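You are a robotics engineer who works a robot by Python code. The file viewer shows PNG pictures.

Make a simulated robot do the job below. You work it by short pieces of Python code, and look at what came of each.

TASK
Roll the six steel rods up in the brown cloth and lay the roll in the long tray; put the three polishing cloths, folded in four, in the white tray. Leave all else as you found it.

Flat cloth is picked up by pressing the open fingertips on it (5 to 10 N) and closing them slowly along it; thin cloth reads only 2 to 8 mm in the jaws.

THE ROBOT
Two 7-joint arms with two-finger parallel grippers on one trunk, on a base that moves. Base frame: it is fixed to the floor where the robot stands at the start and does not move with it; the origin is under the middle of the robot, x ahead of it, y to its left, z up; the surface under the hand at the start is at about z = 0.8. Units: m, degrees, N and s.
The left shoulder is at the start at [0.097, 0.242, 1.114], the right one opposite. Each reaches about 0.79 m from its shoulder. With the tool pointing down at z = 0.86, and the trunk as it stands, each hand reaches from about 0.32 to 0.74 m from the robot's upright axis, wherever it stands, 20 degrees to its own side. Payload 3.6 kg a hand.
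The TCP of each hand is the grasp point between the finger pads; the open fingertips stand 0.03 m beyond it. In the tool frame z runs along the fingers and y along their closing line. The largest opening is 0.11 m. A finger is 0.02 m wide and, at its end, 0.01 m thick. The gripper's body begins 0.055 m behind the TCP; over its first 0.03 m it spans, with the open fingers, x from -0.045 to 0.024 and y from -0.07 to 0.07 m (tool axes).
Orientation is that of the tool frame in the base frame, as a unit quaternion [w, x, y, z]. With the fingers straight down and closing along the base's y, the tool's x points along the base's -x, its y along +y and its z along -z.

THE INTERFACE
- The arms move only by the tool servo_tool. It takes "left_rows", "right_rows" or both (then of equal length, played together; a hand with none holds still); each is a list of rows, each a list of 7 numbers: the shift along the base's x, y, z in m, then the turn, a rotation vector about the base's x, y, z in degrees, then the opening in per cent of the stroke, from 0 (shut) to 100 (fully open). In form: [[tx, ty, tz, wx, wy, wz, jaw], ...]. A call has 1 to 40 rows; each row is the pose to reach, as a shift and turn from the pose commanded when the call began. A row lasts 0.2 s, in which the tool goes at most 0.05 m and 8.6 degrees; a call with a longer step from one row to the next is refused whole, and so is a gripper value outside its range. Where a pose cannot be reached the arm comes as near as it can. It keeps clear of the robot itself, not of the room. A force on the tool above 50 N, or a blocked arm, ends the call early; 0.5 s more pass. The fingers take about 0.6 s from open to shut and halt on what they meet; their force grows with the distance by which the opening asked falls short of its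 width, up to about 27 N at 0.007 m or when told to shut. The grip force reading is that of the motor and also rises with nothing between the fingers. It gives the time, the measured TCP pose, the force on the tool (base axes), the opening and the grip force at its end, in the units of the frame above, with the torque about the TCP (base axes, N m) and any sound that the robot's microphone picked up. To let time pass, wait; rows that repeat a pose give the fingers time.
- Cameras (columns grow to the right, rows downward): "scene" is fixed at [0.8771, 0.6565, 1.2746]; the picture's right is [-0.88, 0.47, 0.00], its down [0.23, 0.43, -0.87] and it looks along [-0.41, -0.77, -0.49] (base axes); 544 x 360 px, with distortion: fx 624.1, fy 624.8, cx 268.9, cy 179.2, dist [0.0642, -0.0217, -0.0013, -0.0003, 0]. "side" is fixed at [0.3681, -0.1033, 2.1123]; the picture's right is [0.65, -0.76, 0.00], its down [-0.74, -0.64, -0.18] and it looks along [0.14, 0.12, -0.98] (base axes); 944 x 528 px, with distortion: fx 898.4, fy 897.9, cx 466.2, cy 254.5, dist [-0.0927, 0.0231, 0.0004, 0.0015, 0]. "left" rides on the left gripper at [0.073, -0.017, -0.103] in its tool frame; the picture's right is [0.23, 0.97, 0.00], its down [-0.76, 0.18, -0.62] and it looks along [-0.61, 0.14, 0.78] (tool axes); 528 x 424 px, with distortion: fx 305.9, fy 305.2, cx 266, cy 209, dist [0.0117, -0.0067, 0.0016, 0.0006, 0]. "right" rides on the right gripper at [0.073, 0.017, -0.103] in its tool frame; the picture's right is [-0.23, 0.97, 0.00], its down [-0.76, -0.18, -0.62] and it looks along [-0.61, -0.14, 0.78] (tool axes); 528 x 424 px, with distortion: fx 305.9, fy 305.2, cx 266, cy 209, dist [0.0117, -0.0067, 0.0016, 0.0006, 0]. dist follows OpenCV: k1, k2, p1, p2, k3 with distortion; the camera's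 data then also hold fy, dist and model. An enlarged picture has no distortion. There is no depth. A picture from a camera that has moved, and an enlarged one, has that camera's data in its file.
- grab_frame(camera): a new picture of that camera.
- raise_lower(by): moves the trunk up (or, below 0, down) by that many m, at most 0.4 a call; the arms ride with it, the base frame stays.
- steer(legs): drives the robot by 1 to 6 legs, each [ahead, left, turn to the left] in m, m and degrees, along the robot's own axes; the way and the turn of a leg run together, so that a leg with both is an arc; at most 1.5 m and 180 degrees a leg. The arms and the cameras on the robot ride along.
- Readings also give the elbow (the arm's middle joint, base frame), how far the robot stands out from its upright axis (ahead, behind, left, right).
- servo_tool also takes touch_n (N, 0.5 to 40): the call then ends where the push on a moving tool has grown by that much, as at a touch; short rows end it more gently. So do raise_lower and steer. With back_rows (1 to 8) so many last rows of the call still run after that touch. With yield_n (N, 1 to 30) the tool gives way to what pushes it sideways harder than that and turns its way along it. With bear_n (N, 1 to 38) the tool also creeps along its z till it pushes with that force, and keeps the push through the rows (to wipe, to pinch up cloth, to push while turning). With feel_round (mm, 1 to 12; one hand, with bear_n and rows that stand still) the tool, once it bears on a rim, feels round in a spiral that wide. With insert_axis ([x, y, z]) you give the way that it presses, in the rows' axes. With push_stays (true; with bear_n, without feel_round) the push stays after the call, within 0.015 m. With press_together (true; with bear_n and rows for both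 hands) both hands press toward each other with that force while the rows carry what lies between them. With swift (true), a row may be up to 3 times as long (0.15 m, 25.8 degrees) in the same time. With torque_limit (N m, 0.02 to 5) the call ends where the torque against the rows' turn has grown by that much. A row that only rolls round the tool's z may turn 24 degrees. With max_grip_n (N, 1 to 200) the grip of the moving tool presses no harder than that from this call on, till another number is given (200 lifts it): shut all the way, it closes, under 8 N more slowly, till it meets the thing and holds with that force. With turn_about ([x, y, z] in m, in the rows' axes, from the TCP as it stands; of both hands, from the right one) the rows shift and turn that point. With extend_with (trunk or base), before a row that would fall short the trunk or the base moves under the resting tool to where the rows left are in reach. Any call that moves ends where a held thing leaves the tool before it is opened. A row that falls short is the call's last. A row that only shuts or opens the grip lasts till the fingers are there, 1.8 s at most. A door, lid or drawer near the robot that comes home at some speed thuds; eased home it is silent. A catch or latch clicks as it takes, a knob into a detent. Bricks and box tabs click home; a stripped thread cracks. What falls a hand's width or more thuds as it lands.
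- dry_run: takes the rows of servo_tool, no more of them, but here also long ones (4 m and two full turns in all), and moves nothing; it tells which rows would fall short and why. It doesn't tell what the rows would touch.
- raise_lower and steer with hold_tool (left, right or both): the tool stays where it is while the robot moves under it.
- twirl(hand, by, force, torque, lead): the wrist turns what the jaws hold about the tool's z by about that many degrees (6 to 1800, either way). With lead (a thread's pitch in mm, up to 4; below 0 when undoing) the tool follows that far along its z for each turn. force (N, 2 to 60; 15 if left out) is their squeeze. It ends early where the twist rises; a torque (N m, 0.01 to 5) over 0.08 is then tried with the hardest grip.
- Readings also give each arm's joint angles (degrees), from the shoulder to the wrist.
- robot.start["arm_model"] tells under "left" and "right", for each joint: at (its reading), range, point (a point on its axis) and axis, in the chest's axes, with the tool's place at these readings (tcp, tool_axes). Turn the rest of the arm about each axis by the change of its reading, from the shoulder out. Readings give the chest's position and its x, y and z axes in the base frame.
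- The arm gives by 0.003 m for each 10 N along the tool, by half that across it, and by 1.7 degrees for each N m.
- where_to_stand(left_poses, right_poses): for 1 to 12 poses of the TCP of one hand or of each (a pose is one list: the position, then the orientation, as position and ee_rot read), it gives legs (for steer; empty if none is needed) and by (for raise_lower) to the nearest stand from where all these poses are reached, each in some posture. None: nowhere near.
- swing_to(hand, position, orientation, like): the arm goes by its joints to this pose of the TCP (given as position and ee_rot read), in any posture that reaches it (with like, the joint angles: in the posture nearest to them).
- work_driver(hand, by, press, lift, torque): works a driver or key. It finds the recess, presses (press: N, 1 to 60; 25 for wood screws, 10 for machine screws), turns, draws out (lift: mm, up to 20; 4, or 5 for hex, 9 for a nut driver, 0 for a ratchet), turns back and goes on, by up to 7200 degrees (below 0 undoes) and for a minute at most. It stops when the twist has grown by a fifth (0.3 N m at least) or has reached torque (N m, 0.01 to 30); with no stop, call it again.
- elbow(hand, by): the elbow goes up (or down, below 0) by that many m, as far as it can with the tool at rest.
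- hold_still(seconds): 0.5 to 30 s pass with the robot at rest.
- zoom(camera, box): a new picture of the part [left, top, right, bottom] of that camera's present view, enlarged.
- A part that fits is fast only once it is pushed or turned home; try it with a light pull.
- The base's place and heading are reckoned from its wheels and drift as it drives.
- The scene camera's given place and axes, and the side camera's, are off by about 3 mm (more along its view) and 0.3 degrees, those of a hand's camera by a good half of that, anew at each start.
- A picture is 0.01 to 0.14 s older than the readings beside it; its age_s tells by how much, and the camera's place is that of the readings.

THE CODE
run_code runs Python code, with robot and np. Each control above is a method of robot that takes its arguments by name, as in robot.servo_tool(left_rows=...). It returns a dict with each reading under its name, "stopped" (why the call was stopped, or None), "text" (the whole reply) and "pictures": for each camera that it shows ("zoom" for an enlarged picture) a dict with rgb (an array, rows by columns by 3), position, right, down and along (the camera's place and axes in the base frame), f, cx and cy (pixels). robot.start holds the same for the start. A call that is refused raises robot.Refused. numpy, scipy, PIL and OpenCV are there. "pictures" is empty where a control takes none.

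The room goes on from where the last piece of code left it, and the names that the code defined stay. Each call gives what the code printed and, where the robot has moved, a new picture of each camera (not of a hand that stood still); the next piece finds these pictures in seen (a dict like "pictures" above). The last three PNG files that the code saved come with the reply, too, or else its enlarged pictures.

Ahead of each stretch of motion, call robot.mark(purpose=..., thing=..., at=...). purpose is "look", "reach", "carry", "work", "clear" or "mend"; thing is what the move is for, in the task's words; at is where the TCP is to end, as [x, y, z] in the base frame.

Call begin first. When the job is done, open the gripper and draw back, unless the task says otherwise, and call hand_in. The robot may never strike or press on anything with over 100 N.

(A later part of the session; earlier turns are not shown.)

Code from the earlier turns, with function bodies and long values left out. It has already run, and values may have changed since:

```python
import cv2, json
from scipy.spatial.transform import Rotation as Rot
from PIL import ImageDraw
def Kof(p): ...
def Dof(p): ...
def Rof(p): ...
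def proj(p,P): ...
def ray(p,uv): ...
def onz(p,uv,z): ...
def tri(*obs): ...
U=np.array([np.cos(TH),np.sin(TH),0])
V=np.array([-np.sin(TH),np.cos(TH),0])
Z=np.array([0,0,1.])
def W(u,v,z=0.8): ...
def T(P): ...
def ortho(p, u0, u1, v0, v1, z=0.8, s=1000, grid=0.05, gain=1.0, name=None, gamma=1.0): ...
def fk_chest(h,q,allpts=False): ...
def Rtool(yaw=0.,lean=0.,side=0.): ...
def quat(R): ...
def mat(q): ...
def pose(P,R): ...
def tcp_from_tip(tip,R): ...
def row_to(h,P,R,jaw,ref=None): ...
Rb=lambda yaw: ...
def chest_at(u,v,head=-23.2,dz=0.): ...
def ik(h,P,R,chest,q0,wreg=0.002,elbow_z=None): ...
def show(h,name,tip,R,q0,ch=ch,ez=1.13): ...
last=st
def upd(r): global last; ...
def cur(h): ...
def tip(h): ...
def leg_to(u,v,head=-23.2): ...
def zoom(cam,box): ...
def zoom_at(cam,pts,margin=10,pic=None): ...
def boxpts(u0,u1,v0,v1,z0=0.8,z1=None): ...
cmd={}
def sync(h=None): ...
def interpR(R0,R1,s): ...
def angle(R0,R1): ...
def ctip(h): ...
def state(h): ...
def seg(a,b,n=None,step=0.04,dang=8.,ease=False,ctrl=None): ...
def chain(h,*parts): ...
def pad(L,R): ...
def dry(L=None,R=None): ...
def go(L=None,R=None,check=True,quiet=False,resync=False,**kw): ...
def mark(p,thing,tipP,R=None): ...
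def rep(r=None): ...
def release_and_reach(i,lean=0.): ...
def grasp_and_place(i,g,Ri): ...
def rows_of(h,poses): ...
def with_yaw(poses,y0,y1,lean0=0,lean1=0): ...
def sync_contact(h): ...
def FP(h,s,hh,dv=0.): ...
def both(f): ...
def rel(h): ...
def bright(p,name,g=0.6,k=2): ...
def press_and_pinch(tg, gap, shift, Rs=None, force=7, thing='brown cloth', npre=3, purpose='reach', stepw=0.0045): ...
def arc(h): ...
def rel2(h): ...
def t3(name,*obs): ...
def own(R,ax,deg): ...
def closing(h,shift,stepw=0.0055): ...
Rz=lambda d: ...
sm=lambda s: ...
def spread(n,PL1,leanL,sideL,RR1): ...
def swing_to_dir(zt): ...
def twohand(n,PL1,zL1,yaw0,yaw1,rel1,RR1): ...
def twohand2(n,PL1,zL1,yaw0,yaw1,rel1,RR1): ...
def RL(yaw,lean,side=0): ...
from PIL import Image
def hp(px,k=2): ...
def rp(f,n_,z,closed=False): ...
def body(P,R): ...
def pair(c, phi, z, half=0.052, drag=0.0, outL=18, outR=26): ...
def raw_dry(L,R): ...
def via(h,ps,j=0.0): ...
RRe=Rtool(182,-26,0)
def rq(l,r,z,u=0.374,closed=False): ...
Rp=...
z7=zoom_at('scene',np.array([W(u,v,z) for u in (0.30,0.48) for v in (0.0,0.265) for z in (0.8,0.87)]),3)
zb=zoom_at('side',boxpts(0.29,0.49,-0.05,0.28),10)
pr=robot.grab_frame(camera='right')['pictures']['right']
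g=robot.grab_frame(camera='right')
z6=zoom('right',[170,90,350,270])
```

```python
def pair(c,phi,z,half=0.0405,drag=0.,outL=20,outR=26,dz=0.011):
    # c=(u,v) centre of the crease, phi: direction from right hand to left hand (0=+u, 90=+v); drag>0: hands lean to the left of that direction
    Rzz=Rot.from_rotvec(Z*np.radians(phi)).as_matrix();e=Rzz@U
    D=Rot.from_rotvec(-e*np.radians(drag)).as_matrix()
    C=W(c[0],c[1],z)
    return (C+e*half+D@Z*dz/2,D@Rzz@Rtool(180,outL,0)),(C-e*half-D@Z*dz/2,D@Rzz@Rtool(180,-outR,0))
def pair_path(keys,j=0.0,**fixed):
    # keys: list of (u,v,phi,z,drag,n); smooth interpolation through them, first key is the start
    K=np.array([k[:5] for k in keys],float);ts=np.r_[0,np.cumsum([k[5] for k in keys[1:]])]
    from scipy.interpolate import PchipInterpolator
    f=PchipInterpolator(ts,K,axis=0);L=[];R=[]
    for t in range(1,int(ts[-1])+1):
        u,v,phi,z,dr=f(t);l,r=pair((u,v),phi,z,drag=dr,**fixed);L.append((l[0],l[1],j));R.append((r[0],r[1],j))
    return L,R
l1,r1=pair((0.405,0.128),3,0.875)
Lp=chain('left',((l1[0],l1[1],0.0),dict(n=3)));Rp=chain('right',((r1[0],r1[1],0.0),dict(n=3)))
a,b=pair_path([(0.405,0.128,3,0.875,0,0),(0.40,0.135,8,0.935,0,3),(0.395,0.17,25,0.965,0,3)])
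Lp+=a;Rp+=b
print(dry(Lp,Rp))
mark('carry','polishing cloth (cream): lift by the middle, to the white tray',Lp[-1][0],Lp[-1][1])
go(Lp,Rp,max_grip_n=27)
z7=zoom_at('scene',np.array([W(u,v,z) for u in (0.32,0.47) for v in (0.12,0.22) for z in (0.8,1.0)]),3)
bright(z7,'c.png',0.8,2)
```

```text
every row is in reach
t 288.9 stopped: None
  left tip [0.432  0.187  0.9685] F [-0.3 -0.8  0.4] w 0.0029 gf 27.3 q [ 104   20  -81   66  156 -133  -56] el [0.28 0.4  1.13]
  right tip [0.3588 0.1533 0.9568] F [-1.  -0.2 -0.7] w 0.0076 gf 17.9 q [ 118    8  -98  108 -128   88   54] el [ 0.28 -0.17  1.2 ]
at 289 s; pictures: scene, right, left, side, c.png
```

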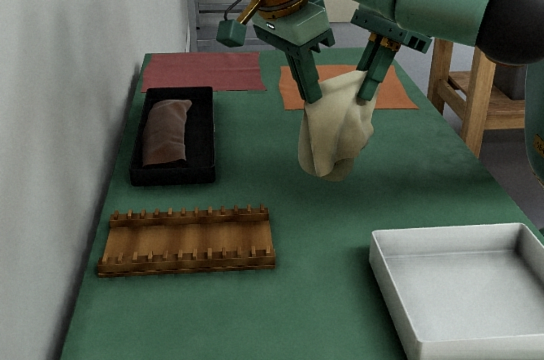

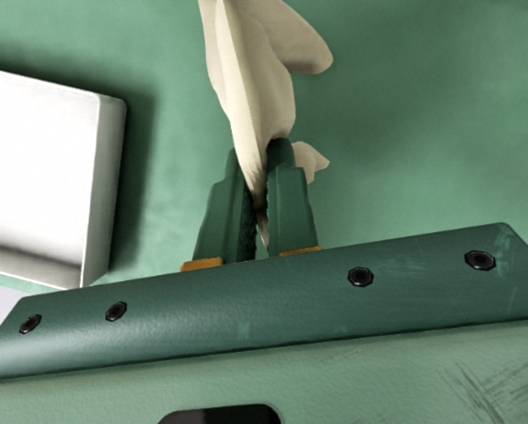

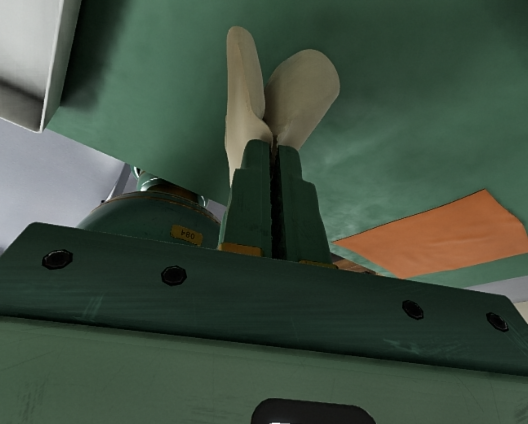

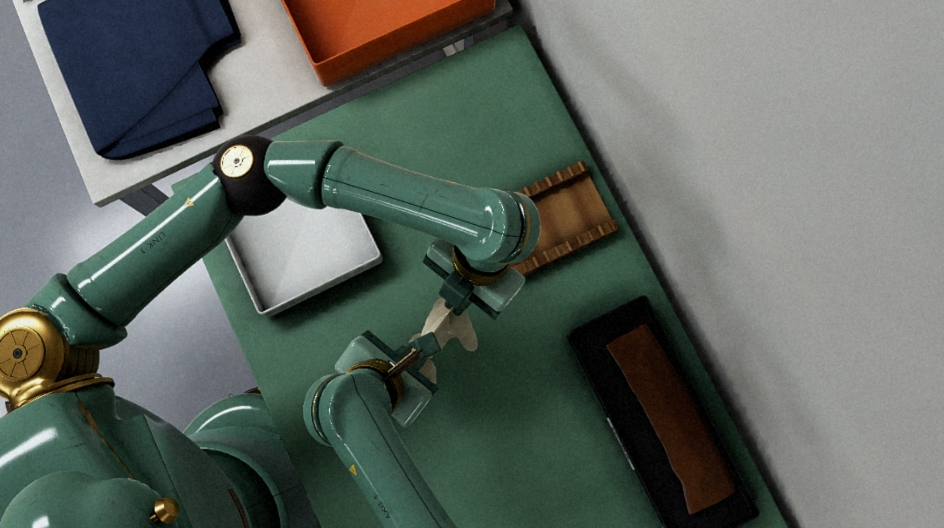

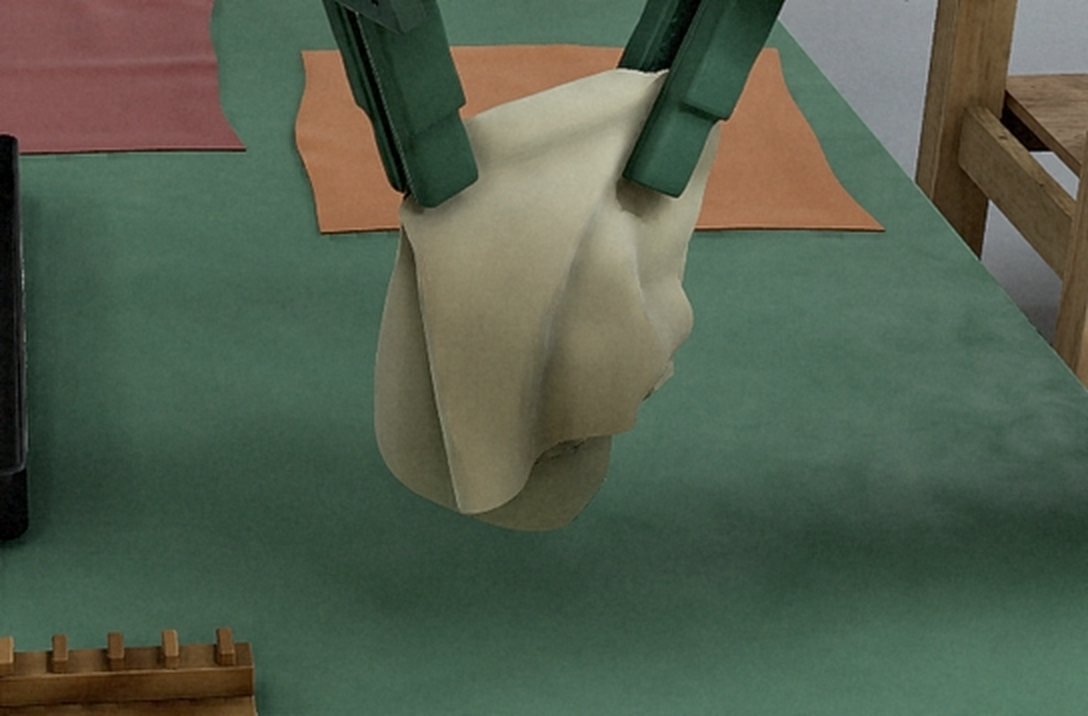

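```python
z8=zoom_at('side',np.array([W(u,v,z) for u in (0.33,0.46) for v in (0.11,0.22) for z in (0.85,0.98)]),3)
bright(z8,'a.png',0.8,1)
z6=zoom('right',[170,0,380,250]);bright(z6,'b.png',1.0,2)
z7=zoom_at('scene',np.array([W(u,v,z) for u in (0.33,0.45) for v in (0.14,0.19) for z in (0.84,1.0)]),3)
bright(z7,'c.png',0.8,2)
# side view rectified onto the vertical plane through both tips
a_,b_=tip('left'),tip('right');e=(a_-b_);e[2]=0;e/=np.linalg.norm(e);c_=(a_+b_)/2
s=4000;xs=np.arange(-0.09,0.09,1/s);zs=np.arange(1.02,0.81,-1/s)
XX,ZZ=np.meshgrid(xs,zs);PP=c_[None,None,:]*[1,1,0]-XX[...,None]*e+ZZ[...,None]*Z
uv=proj(z7,PP.reshape(-1,3)).reshape(XX.shape+(2,)).astype(np.float32)
im=cv2.remap(np.ascontiguousarray(z7['rgb']),uv[...,0],uv[...,1],cv2.INTER_CUBIC);I=Image.fromarray(im);d_=ImageDraw.Draw(I,'RGBA')
for z in np.arange(0.82,1.02,0.02): y=(1.02-z)*s;d_.line([(0,y),(I.width,y)],fill=(255,255,0,70));d_.text((2,y-11),'%.2f'%z)
for x in np.arange(-0.08,0.09,0.02): X=(x+0.09)*s;d_.line([(X,0),(X,I.height)],fill=(255,255,0,70));d_.text((X+2,2),'%.2f'%x)
I.save('c.png')
```

```text
at 290 s; pictures: a.png, b.png, c.png
```

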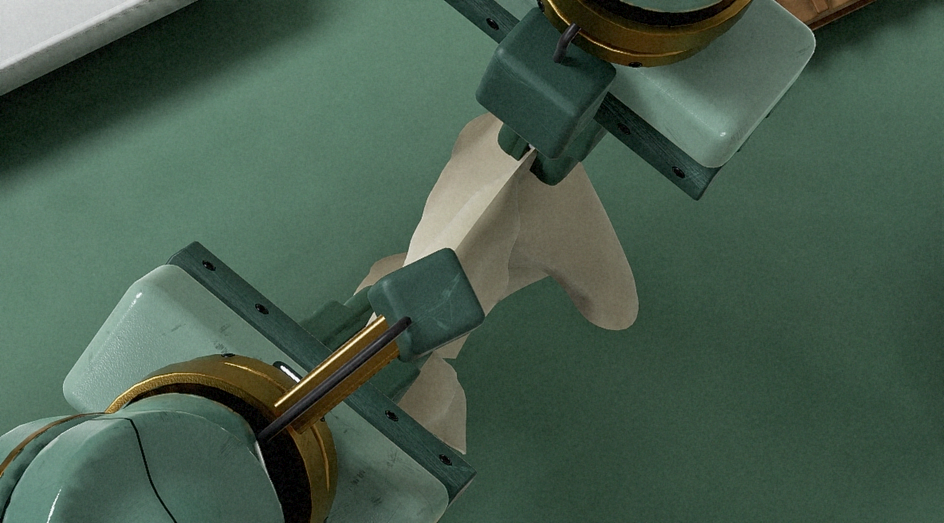

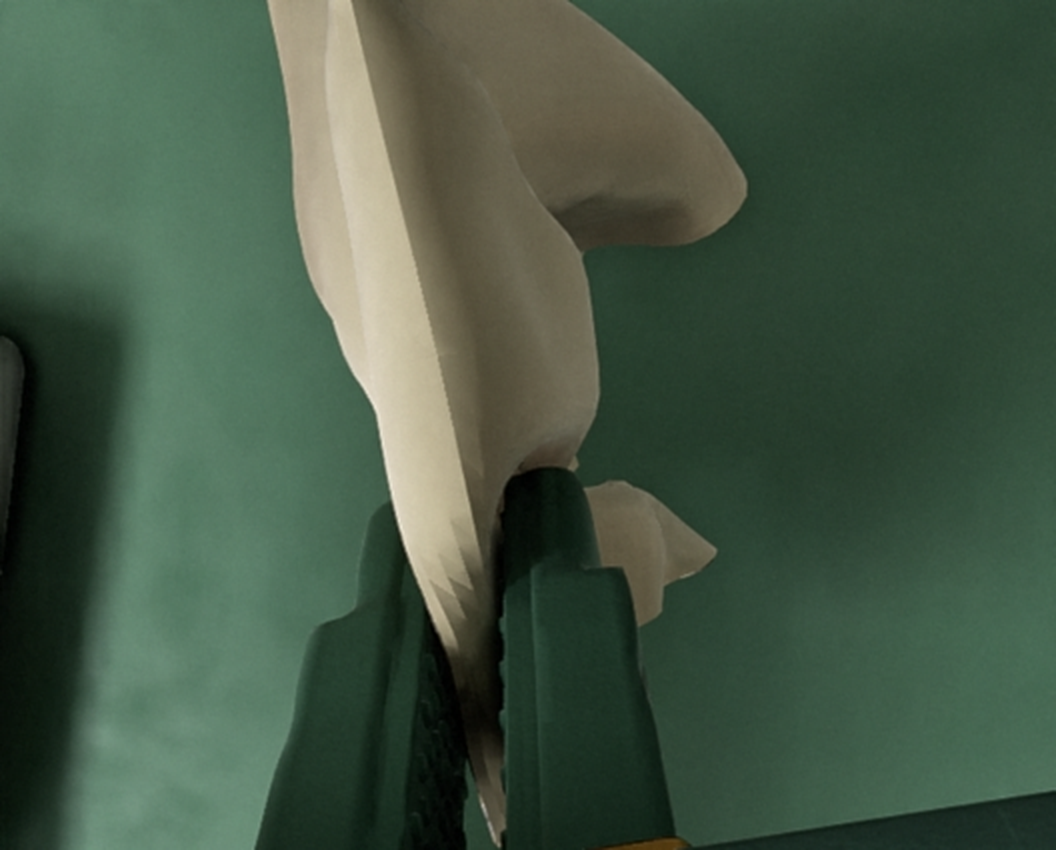

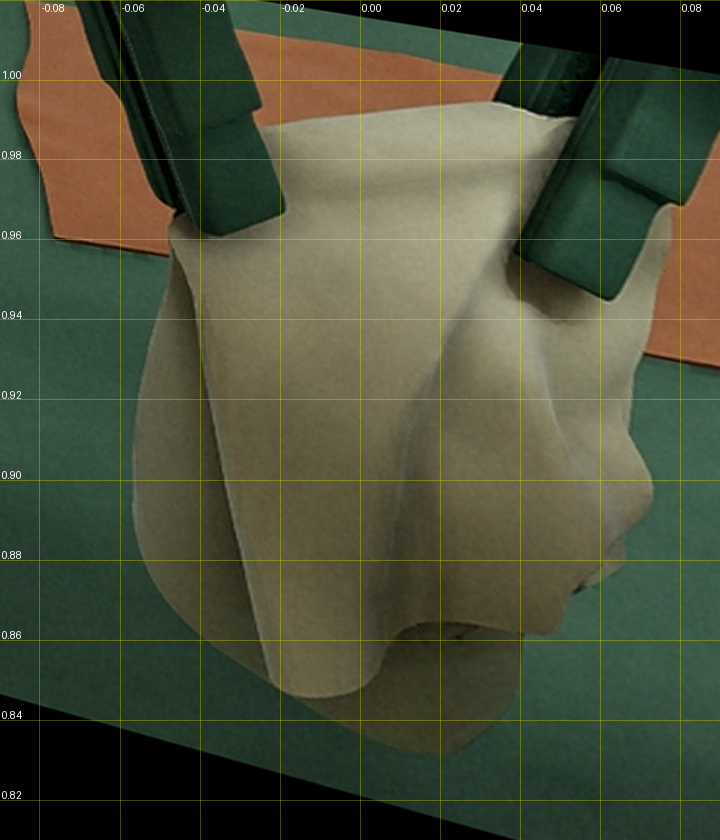

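```python
zt=zoom_at('side',boxpts(0.15,0.40,0.29,0.54),10)
ortho(zt,0.15,0.40,0.29,0.54,z=0.84,s=2600,name='a.png',grid=0.02)
FX=dict(half=0.043,outL=15,outR=23,dz=0.012)
def blend(Lp,Rp,n=4):
    # ease from the present commanded poses into the path
    out=[]
    for h,ps in (('left',Lp),('right',Rp)):
        out.append(ps)
    return out
a1,b1=pair_path([(0.395,0.17,25,0.965,0,0),(0.405,0.30,62,0.985,7,6),(0.42,0.418,90,0.965,16,6)],**FX)
a2,b2=pair_path([(0.42,0.418,90,0.965,16,0),(0.37,0.418,90,0.925,20,2),(0.30,0.418,90,0.885,22,3),(0.255,0.418,90,0.85,22,3),(0.236,0.418,90,0.826,22,2)],**FX)
print(dry(a1,b1));print(dry(a1+a2,b1+b2))
```

```text
right hand would fall short: row 11, 12 (row 11: joint 2 at its end (1 is at the shoulder); short by 0.018 m and 4.0 degrees; no clear posture reaches the last pose from here; it does with the base 0.071 m ahead and 0.071 to the left and the trunk moved by -0.15; with extend_with the robot looks for a place from which the rows are in reach)
right hand would fall short: row 11, 12, 13, 14, 15, 16, 17, 18, 19, 20, 21, 22 (row 11: joint 2 at its end (1 is at the shoulder); short by 0.018 m and 4.0 degrees; no clear posture reaches the last pose from here; it does with the base 0.0 m ahead and 0.1 to the left; it does with the tool turned by [11.0, 6.0, 8.0] degrees about the base axes; with extend_with the robot looks for a place from which the rows are in reach)
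at 290 s; pictures: scene, side, a.png
```

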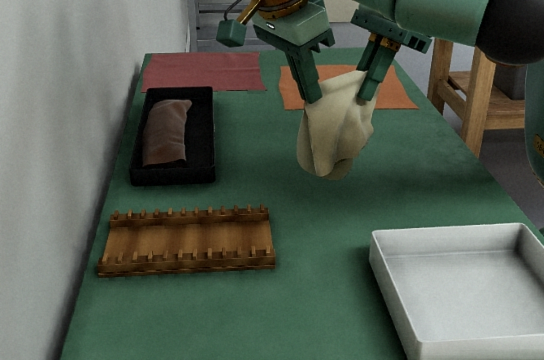

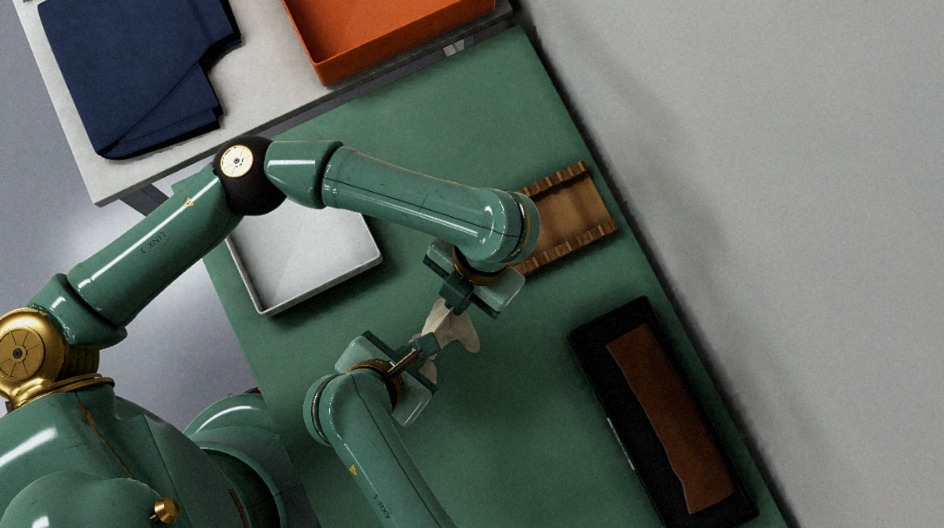

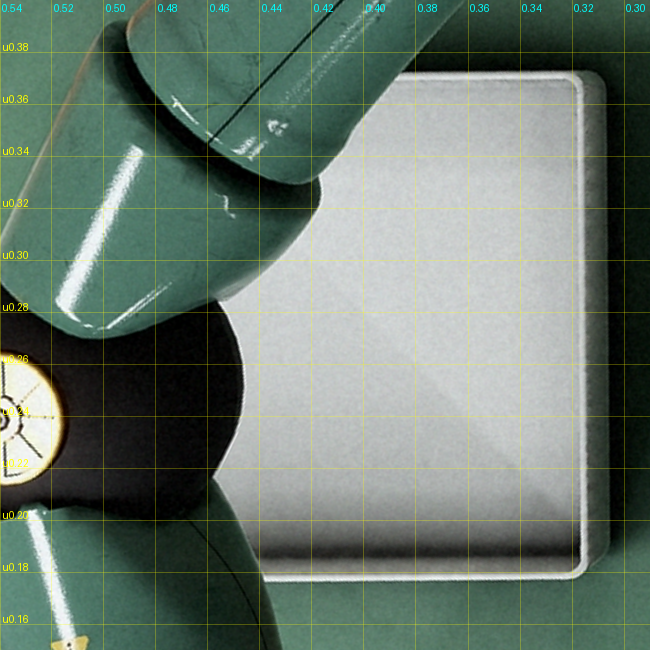

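```python
print([l for l in last['text'].split('\n') if l.startswith(('stands','robot x'))])
leg=leg_to(-0.116,0.20,-23.2);print(leg)
mark('carry','polishing cloth (cream): to the white tray',W(0.395,0.29,0.965),cmd['left'][1])
upd(robot.steer(legs=[leg]));sync();rep()
print([l for l in last['text'].split('\n') if l.startswith(('stands','robot x'))])
c0=T((tip('left')+tip('right'))/2);print(c0)
a1,b1=pair_path([(c0[0],c0[1],25,0.965,0,0),(0.41,0.345,58,0.985,7,5),(0.42,0.42,90,0.965,16,6)],**FX)
a2,b2=pair_path([(0.42,0.42,90,0.965,16,0),(0.37,0.42,90,0.925,20,2),(0.30,0.42,90,0.885,24,3),(0.255,0.42,90,0.85,26,3),(0.236,0.42,90,0.827,26,2)],**FX)
print(dry(a1,b1));print(dry(a1+a2,b1+b2))
```

```text
['robot x, y, heading: [-0.0745, 0.1214, -23.4]', 'stands out: [0.67, 0.32, 0.4, 0.31]']
[9.459047410606631e-05, 0.11776604632740961, 0.1999999999999993]
t 291.6 stopped: None
  left tip [0.4319 0.3096 0.969 ] F [-0.4 -0.7  0.1] w 0.0029 gf 26.6 q [ 104   20  -81   66  156 -134  -56] el [0.28 0.52 1.13]
  right tip [0.3589 0.2747 0.9565] F [-0.9 -0.2 -0.5] w 0.0076 gf 18.1 q [ 118    8  -98  108 -128   87   53] el [ 0.28 -0.05  1.2 ]
['robot x, y, heading: [-0.0298, 0.2305, -22.8]', 'stands out: [0.67, 0.32, 0.4, 0.31]']
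[0.3954 0.2921 0.9627]
every row is in reach
left hand would fall short: row 17, 18, 19, 20, 21 (row 17: joint 4 at its end (1 is at the shoulder); short by 0.012 m and 1.0 degrees; the last pose is in reach with the trunk moved by 0.05 m; with extend_with the robot looks for a place from which the rows are in reach)
at 292 s; pictures: scene, right, left, side
```

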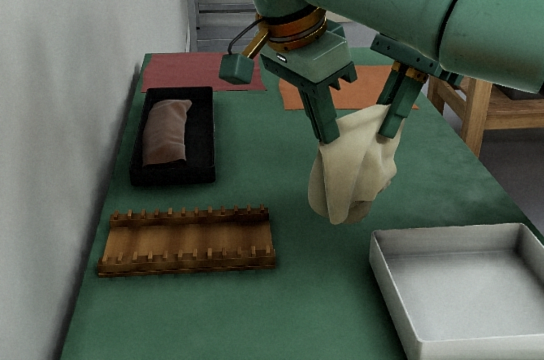

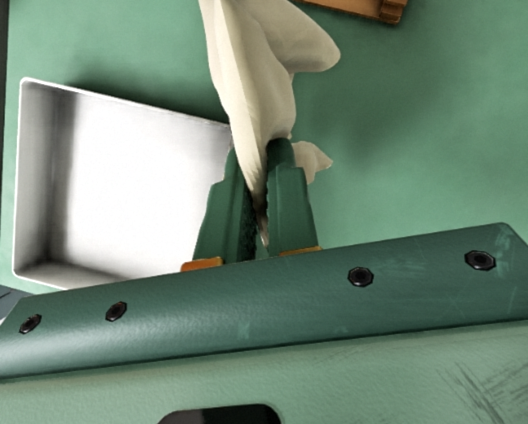

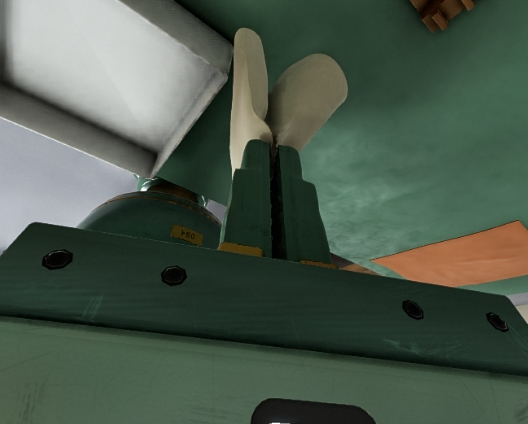

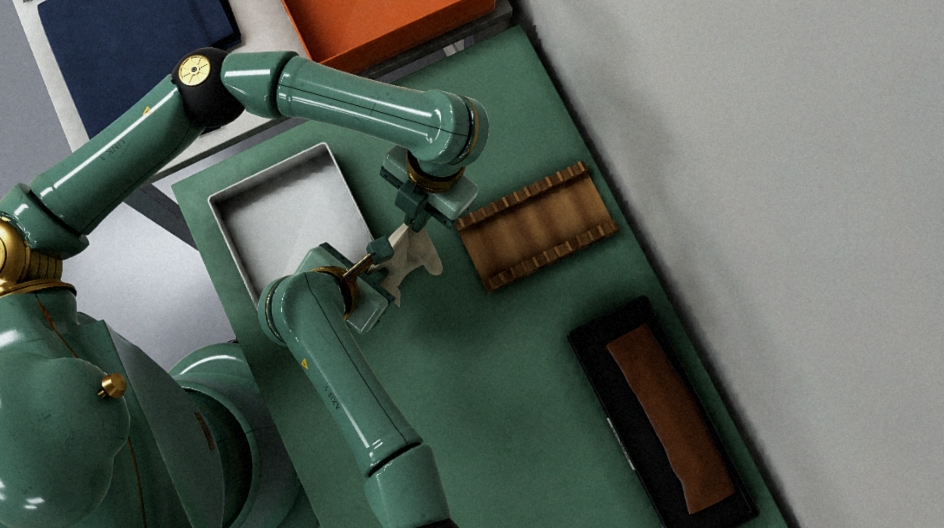

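```python
a1,b1=pair_path([(c0[0],c0[1],25.6,0.965,0,0),(0.418,0.35,58,0.975,6,5),(0.43,0.412,85,0.955,14,5),(0.425,0.42,90,0.927,18,3)],**FX)
# ease the change of spread and lean over the first rows
a0,b0=pair_path([(c0[0],c0[1],25.6,0.965,0,0),(0.418,0.35,58,0.975,6,5),(0.43,0.412,85,0.955,14,5),(0.425,0.42,90,0.927,18,3)])
def mix(p,q,s): return (p[0]*(1-s)+q[0]*s,interpR(p[1],q[1],s),0.0)
a1=[mix(p,q,min(1,(i+1)/6)) for i,(p,q) in enumerate(zip(a0,a1))];b1=[mix(p,q,min(1,(i+1)/6)) for i,(p,q) in enumerate(zip(b0,b1))]
print(dry(a1,b1))
mark('carry','polishing cloth (cream): to the white tray',a1[-1][0],a1[-1][1])
go(a1,b1)
z7=zoom_at('scene',np.array([W(u,v,z) for u in (0.36,0.49) for v in (0.35,0.48) for z in (0.8,0.98)]),3)
bright(z7,'c.png',0.8,2)
```

```text
every row is in reach
t 296.8 stopped: None
  left tip [0.4229 0.462  0.9331] F [ 0.5 -2.4  0.7] w 0.0029 gf 27.7 q [ 92  63 -74 111 112 -89 -19] el [0.14 0.71 1.1 ]
  right tip [0.4259 0.3773 0.9216] F [-1.   2.  -1.2] w 0.0039 gf 26.8 q [ 110   -5 -100   77 -113   65  -25] el [0.29 0.01 1.15]
at 297 s; pictures: scene, right, left, side, c.png
```

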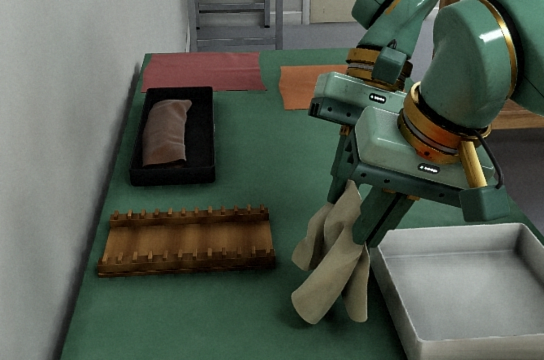

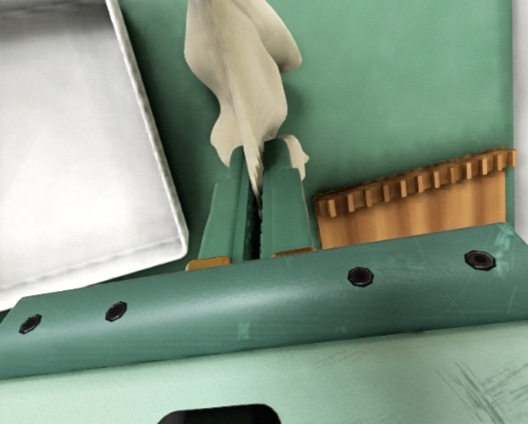

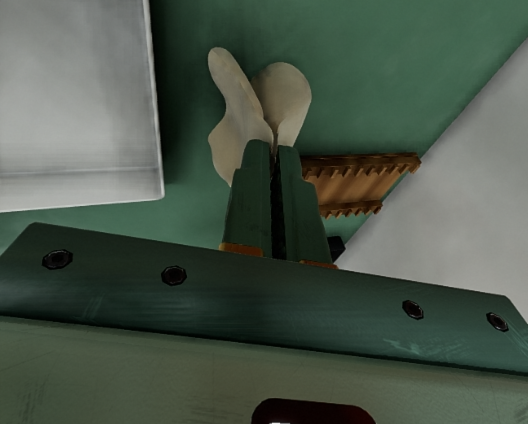

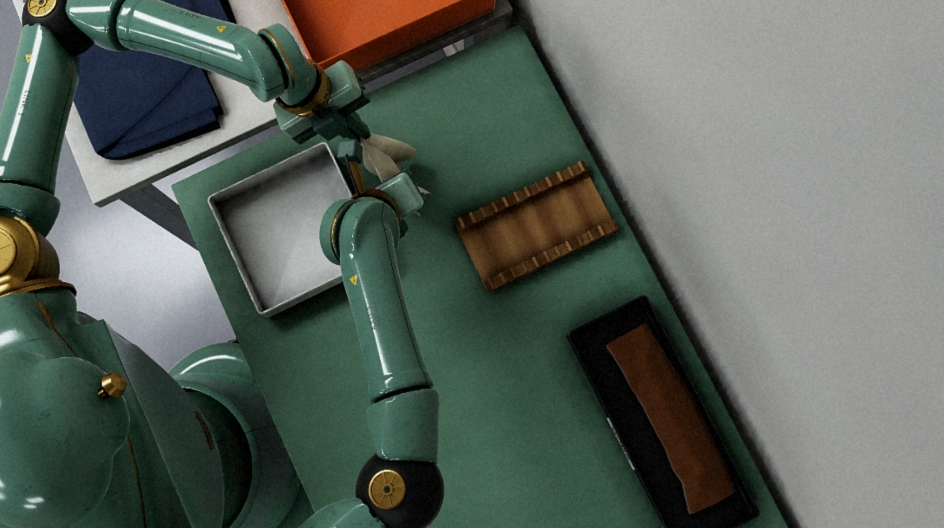

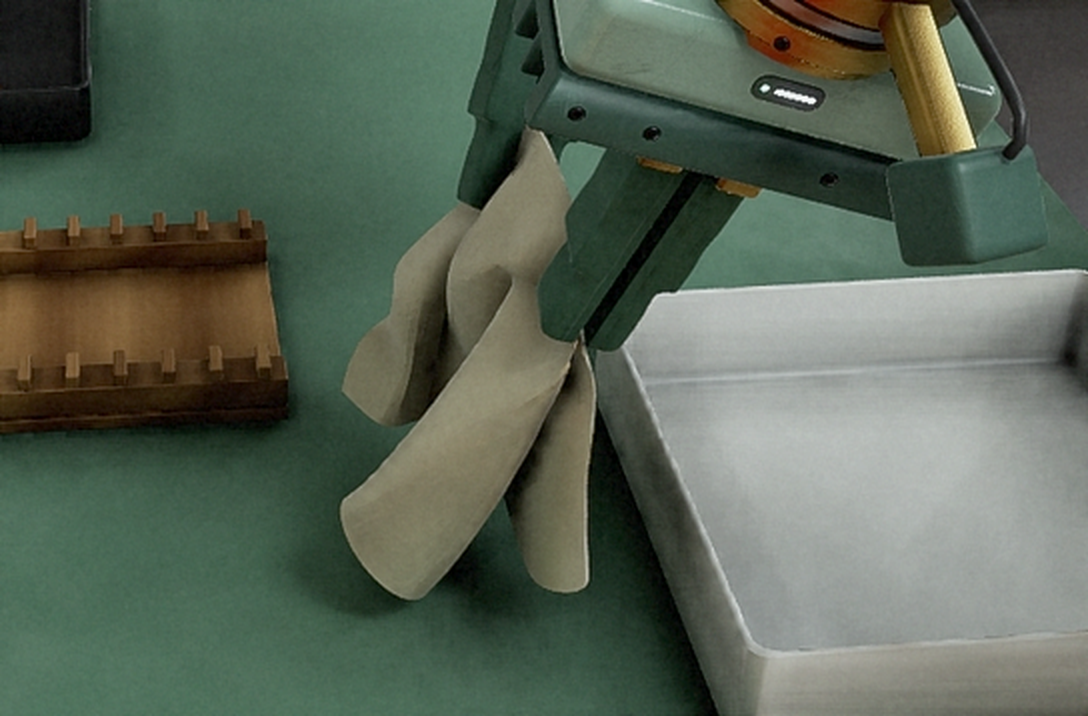

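```python
mark('carry','polishing cloth (cream): lay it in the white tray',W(0.236,0.463,0.833),cmd['left'][1])
upd(robot.steer(legs=[[-0.07,0,0]]));sync()
print([l for l in last['text'].split('\n') if l.startswith(('stands','robot x'))])
c0=T((tip('left')+tip('right'))/2);print(c0,T(tip('left')),T(tip('right')))
FX['half']=0.0425
a2,b2=pair_path([(c0[0],c0[1],90,0.927,18,0),(0.30,0.42,90,0.888,23,3),(0.257,0.42,90,0.853,26,3),(0.238,0.42,90,0.83,27,3)],**FX)
print(dry(a2,b2))
for p in (a2[-1],b2[-1]):
    b=body(*p[:2]);print(np.round(b[np.argsort(b[:,2])[:2]],3))
go(a2,b2)
z7=zoom_at('scene',np.array([W(u,v,z) for u in (0.2,0.38) for v in (0.32,0.51) for z in (0.8,0.87)]),3)
bright(z7,'c.png',1.0,2)
zt=zoom_at('side',boxpts(0.15,0.40,0.29,0.54),10)
ortho(zt,0.15,0.40,0.29,0.54,z=0.81,s=2600,name='a.png',grid=0.02)
```

```text
['robot x, y, heading: [-0.0963, 0.2612, -23.0]', 'stands out: [0.58, 0.3, 0.58, 0.3]']
[0.3538 0.4184 0.9276] [0.352  0.4609 0.9332] [0.3556 0.3758 0.9221]
every row is in reach
[[0.138 0.508 0.871]
 [0.13  0.441 0.887]]
[[0.151 0.303 0.847]
 [0.139 0.366 0.871]]
t 301.0 stopped: None
  left tip [0.2359 0.4621 0.8352] F [ 0.3 -0.6  0.3] w 0.0029 gf 26.7 q [ 71  82 -80 140  71 -63 -11] el [-0.03  0.75  1.08]
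  right tip [0.2409 0.3771 0.8237] F [-1.  -0.2 -0.5] w 0.0039 gf 26.9 q [ 105   -9 -113  101 -149   68   14] el [0.21 0.03 1.12]
at 301 s; pictures: scene, right, left, side, c.png, a.png
```

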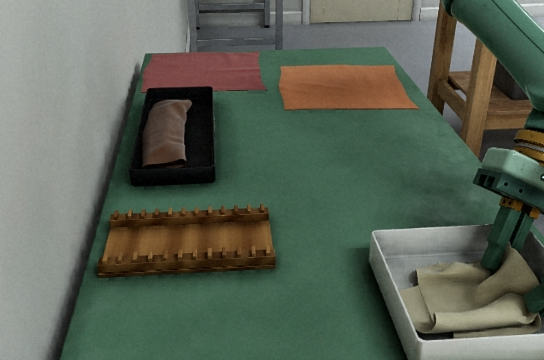

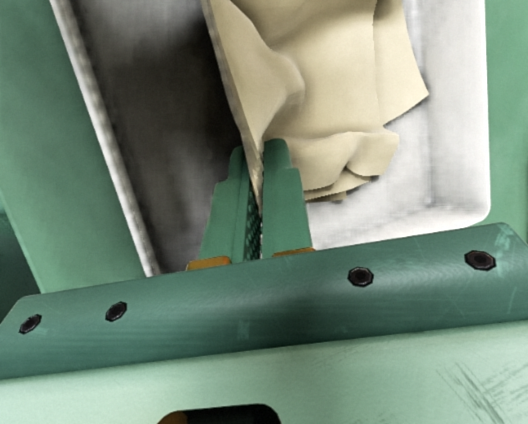

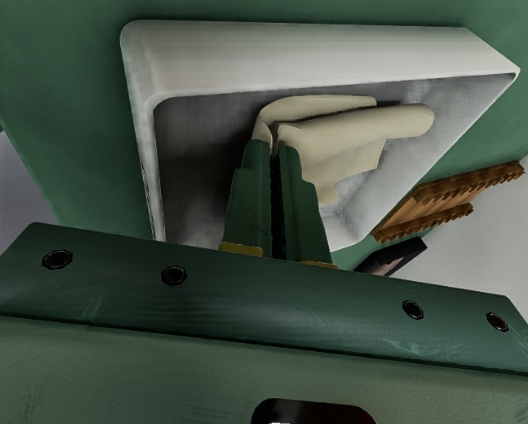

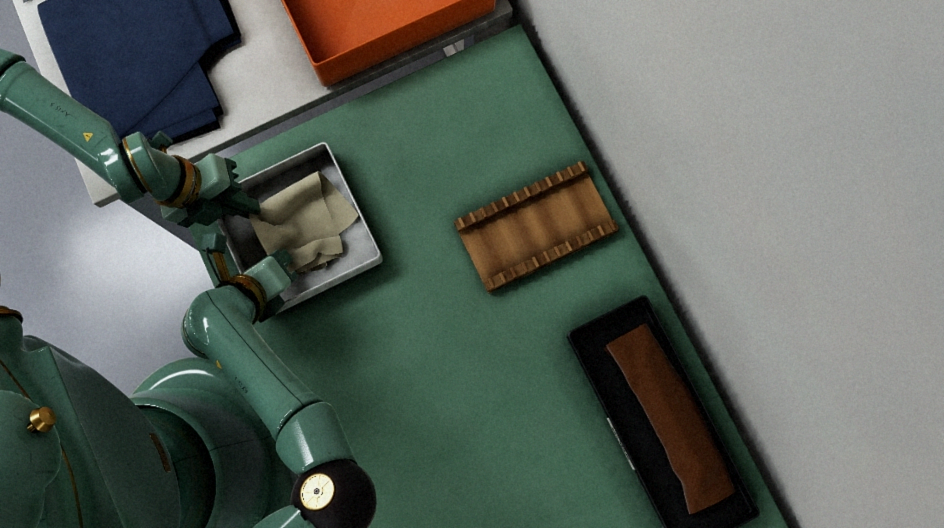

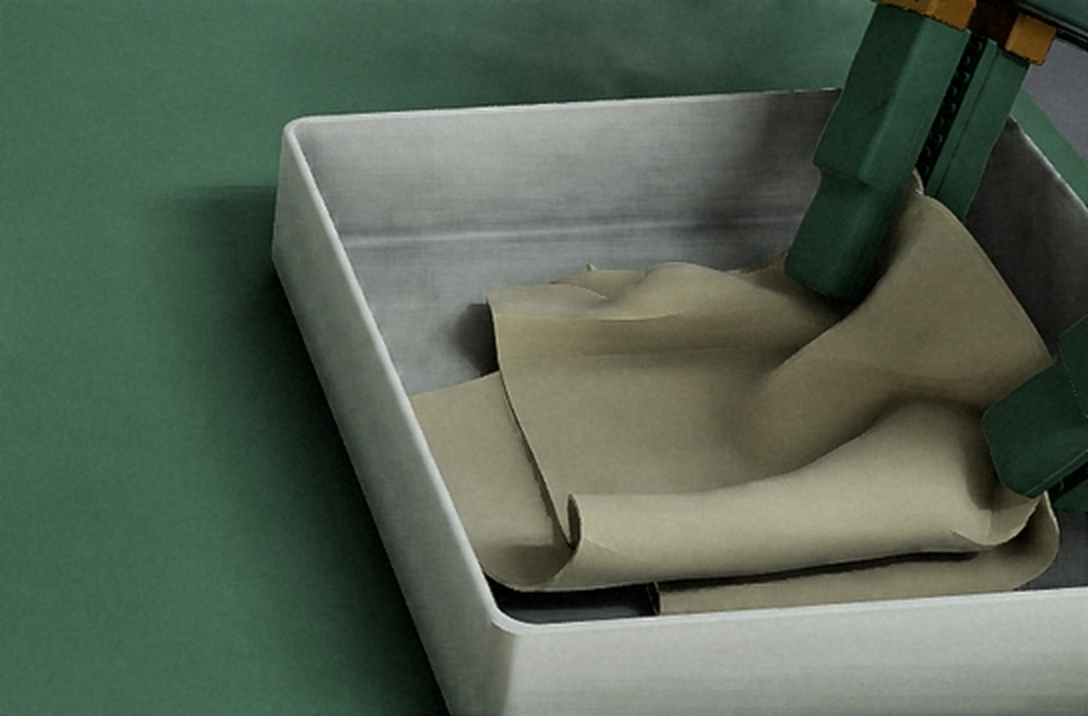

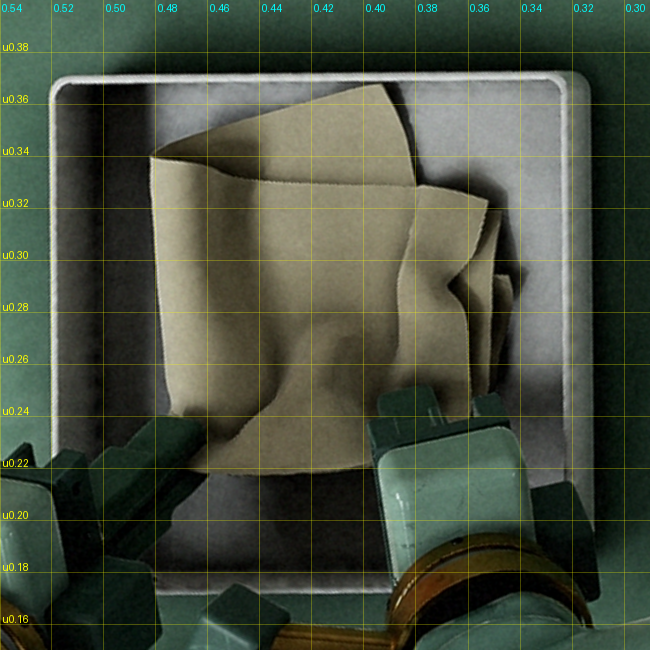

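```python
FX=dict(half=0.0425,outL=15,outR=23,dz=0.012)
a3,b3=pair_path([(0.238,0.42,90,0.83,27,0),(0.268,0.42,90,0.90,15,3),(0.283,0.405,84,0.98,3,3),(0.295,0.27,45,0.99,0,7),(0.295,0.115,0,0.952,0,8)],**FX)
print(dry(a3,b3))
mark('mend','polishing cloth (cream): back to the table, the second fold was uneven',a3[-1][0],a3[-1][1])
go(a3,b3)
z7=zoom_at('scene',np.array([W(u,v,z) for u in (0.22,0.37) for v in (0.06,0.17) for z in (0.8,1.0)]),3)
bright(z7,'c.png',0.8,2)
```

```text
every row is in reach
t 305.7 stopped: None
  left tip [0.3383 0.1141 0.9583] F [-2.1 -0.   0.4] w 0.0029 gf 27.6 q [ 102  -18  -72   34  142 -141  -71] el [0.19 0.32 1.13]
  right tip [0.2535 0.1145 0.9453] F [ 1.2 -0.2 -0.6] w 0.0039 gf 26.6 q [ 121   30 -102  131 -132   98   73] el [ 0.18 -0.17  1.2 ]
at 306 s; pictures: scene, right, left, side, c.png
```

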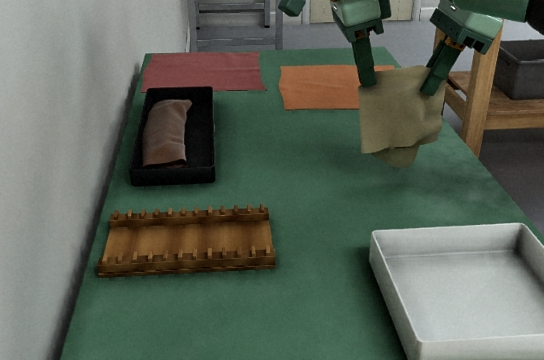

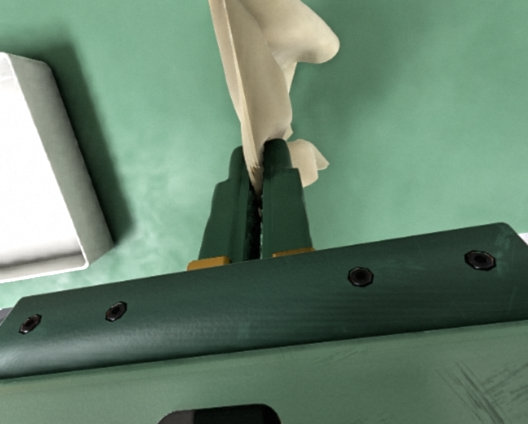

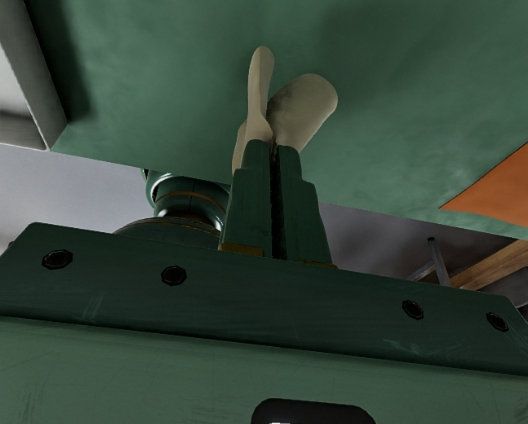

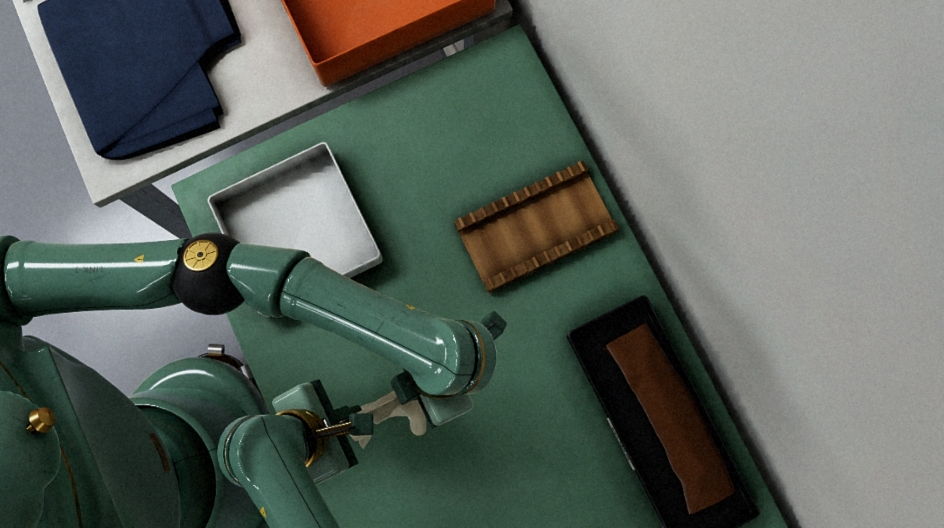

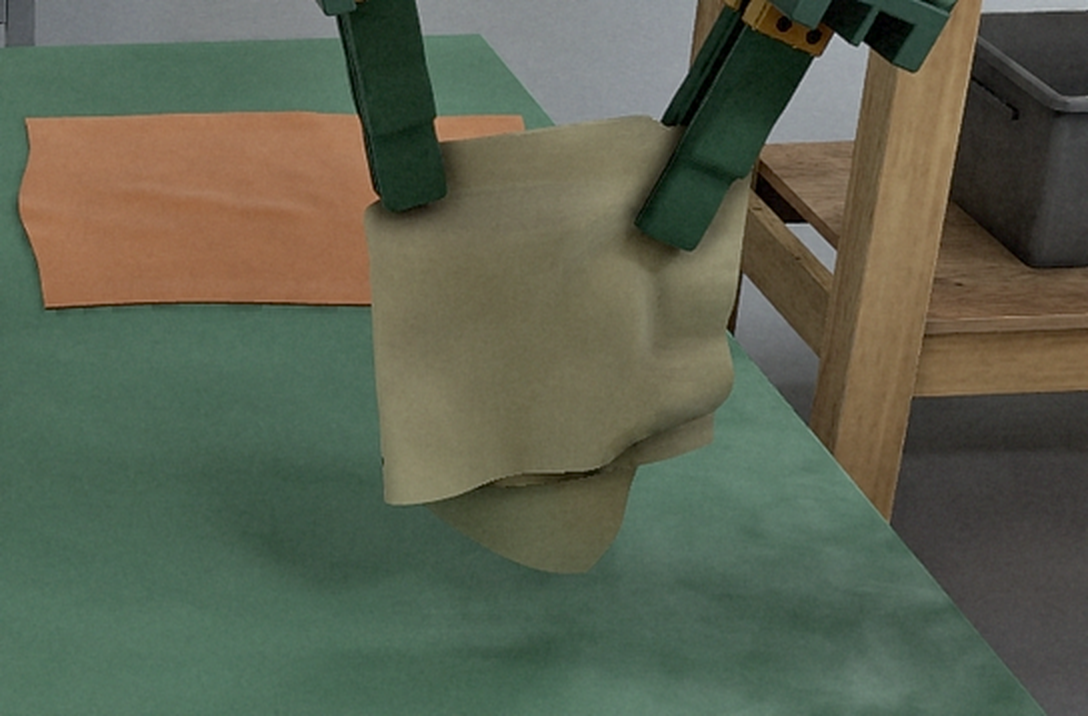

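```python
a4,b4=pair_path([(0.295,0.115,0,0.952,0,0),(0.295,0.163,0,0.903,0,4),(0.295,0.125,0,0.868,-6,4),(0.295,0.128,0,0.842,0,3)],**FX)
print(dry(a4,b4))
mark('mend','polishing cloth (cream): spread the two halves',a4[-1][0],a4[-1][1])
go(a4,b4)
z7=zoom_at('scene',np.array([W(u,v,z) for u in (0.2,0.37) for v in (0.0,0.26) for z in (0.8,0.88)]),3)
bright(z7,'c.png',0.8,2)
```

```text
every row is in reach
t 309.9 stopped: None
  left tip [0.3377 0.1273 0.8476] F [-2.2 -0.2  0.4] w 0.0029 gf 26.8 q [  89  -14  -72   41  123 -128  -80] el [0.2  0.34 1.06]
  right tip [0.2537 0.1271 0.8356] F [ 1.1 -0.4 -0.4] w 0.0039 gf 26.4 q [ 108   24 -113  127 -149   92   83] el [ 0.2  -0.14  1.14]
at 310 s; pictures: scene, right, left, side, c.png
```

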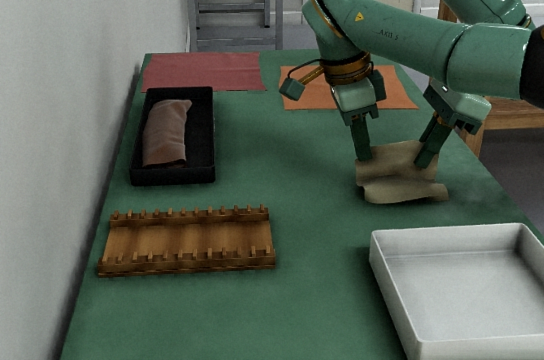

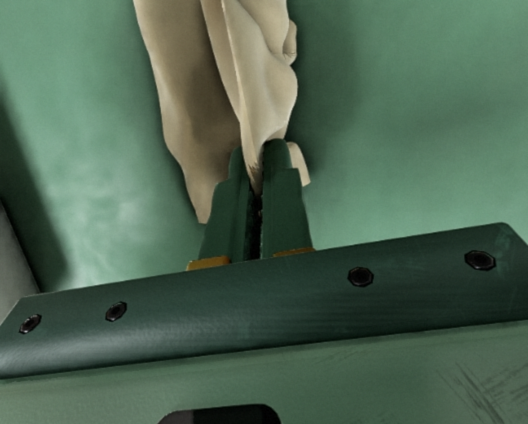

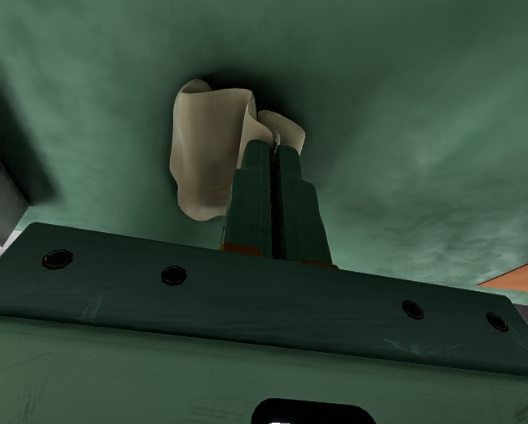

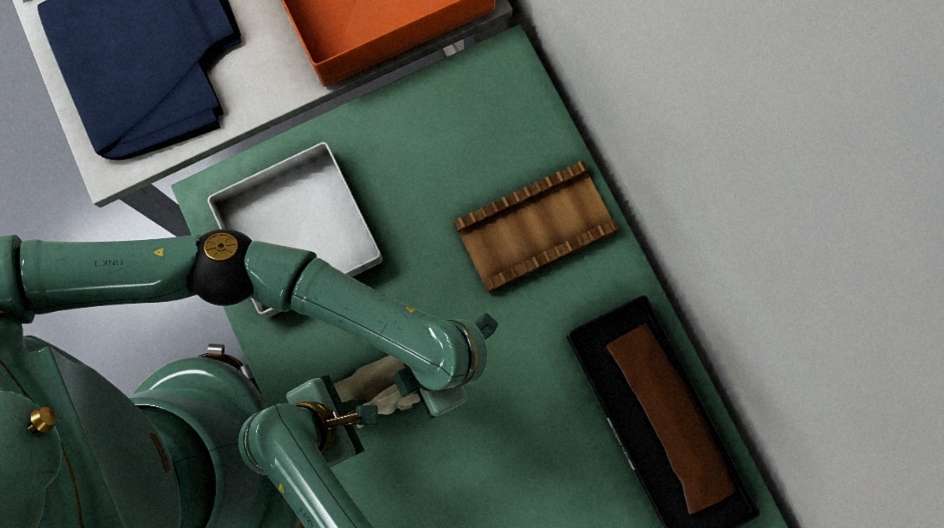

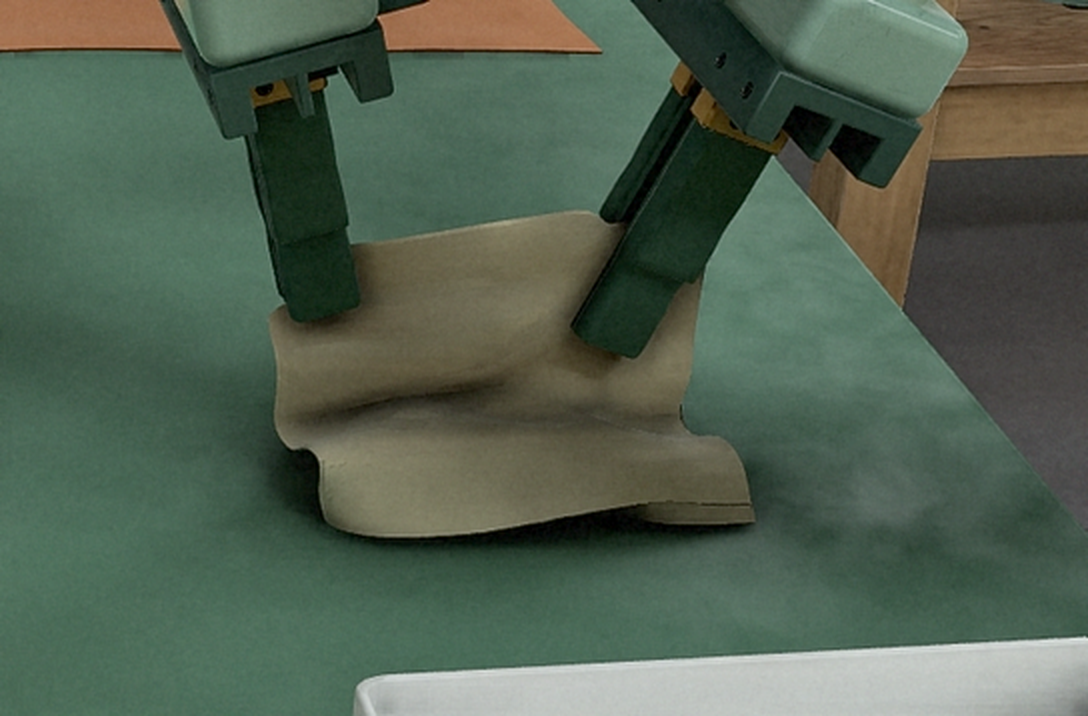

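```python
z5=zoom('left',[150,60,330,230]);bright(z5,'a.png',0.55,2)
z6=zoom('right',[130,0,380,250]);bright(z6,'b.png',0.8,2)
z8=zoom_at('side',np.array([W(u,v,z) for u in (0.2,0.37) for v in (0.07,0.2) for z in (0.8,0.87)]),3)
bright(z8,'c.png',0.7,1)
```

```text
at 310 s; pictures: a.png, b.png, c.png
```

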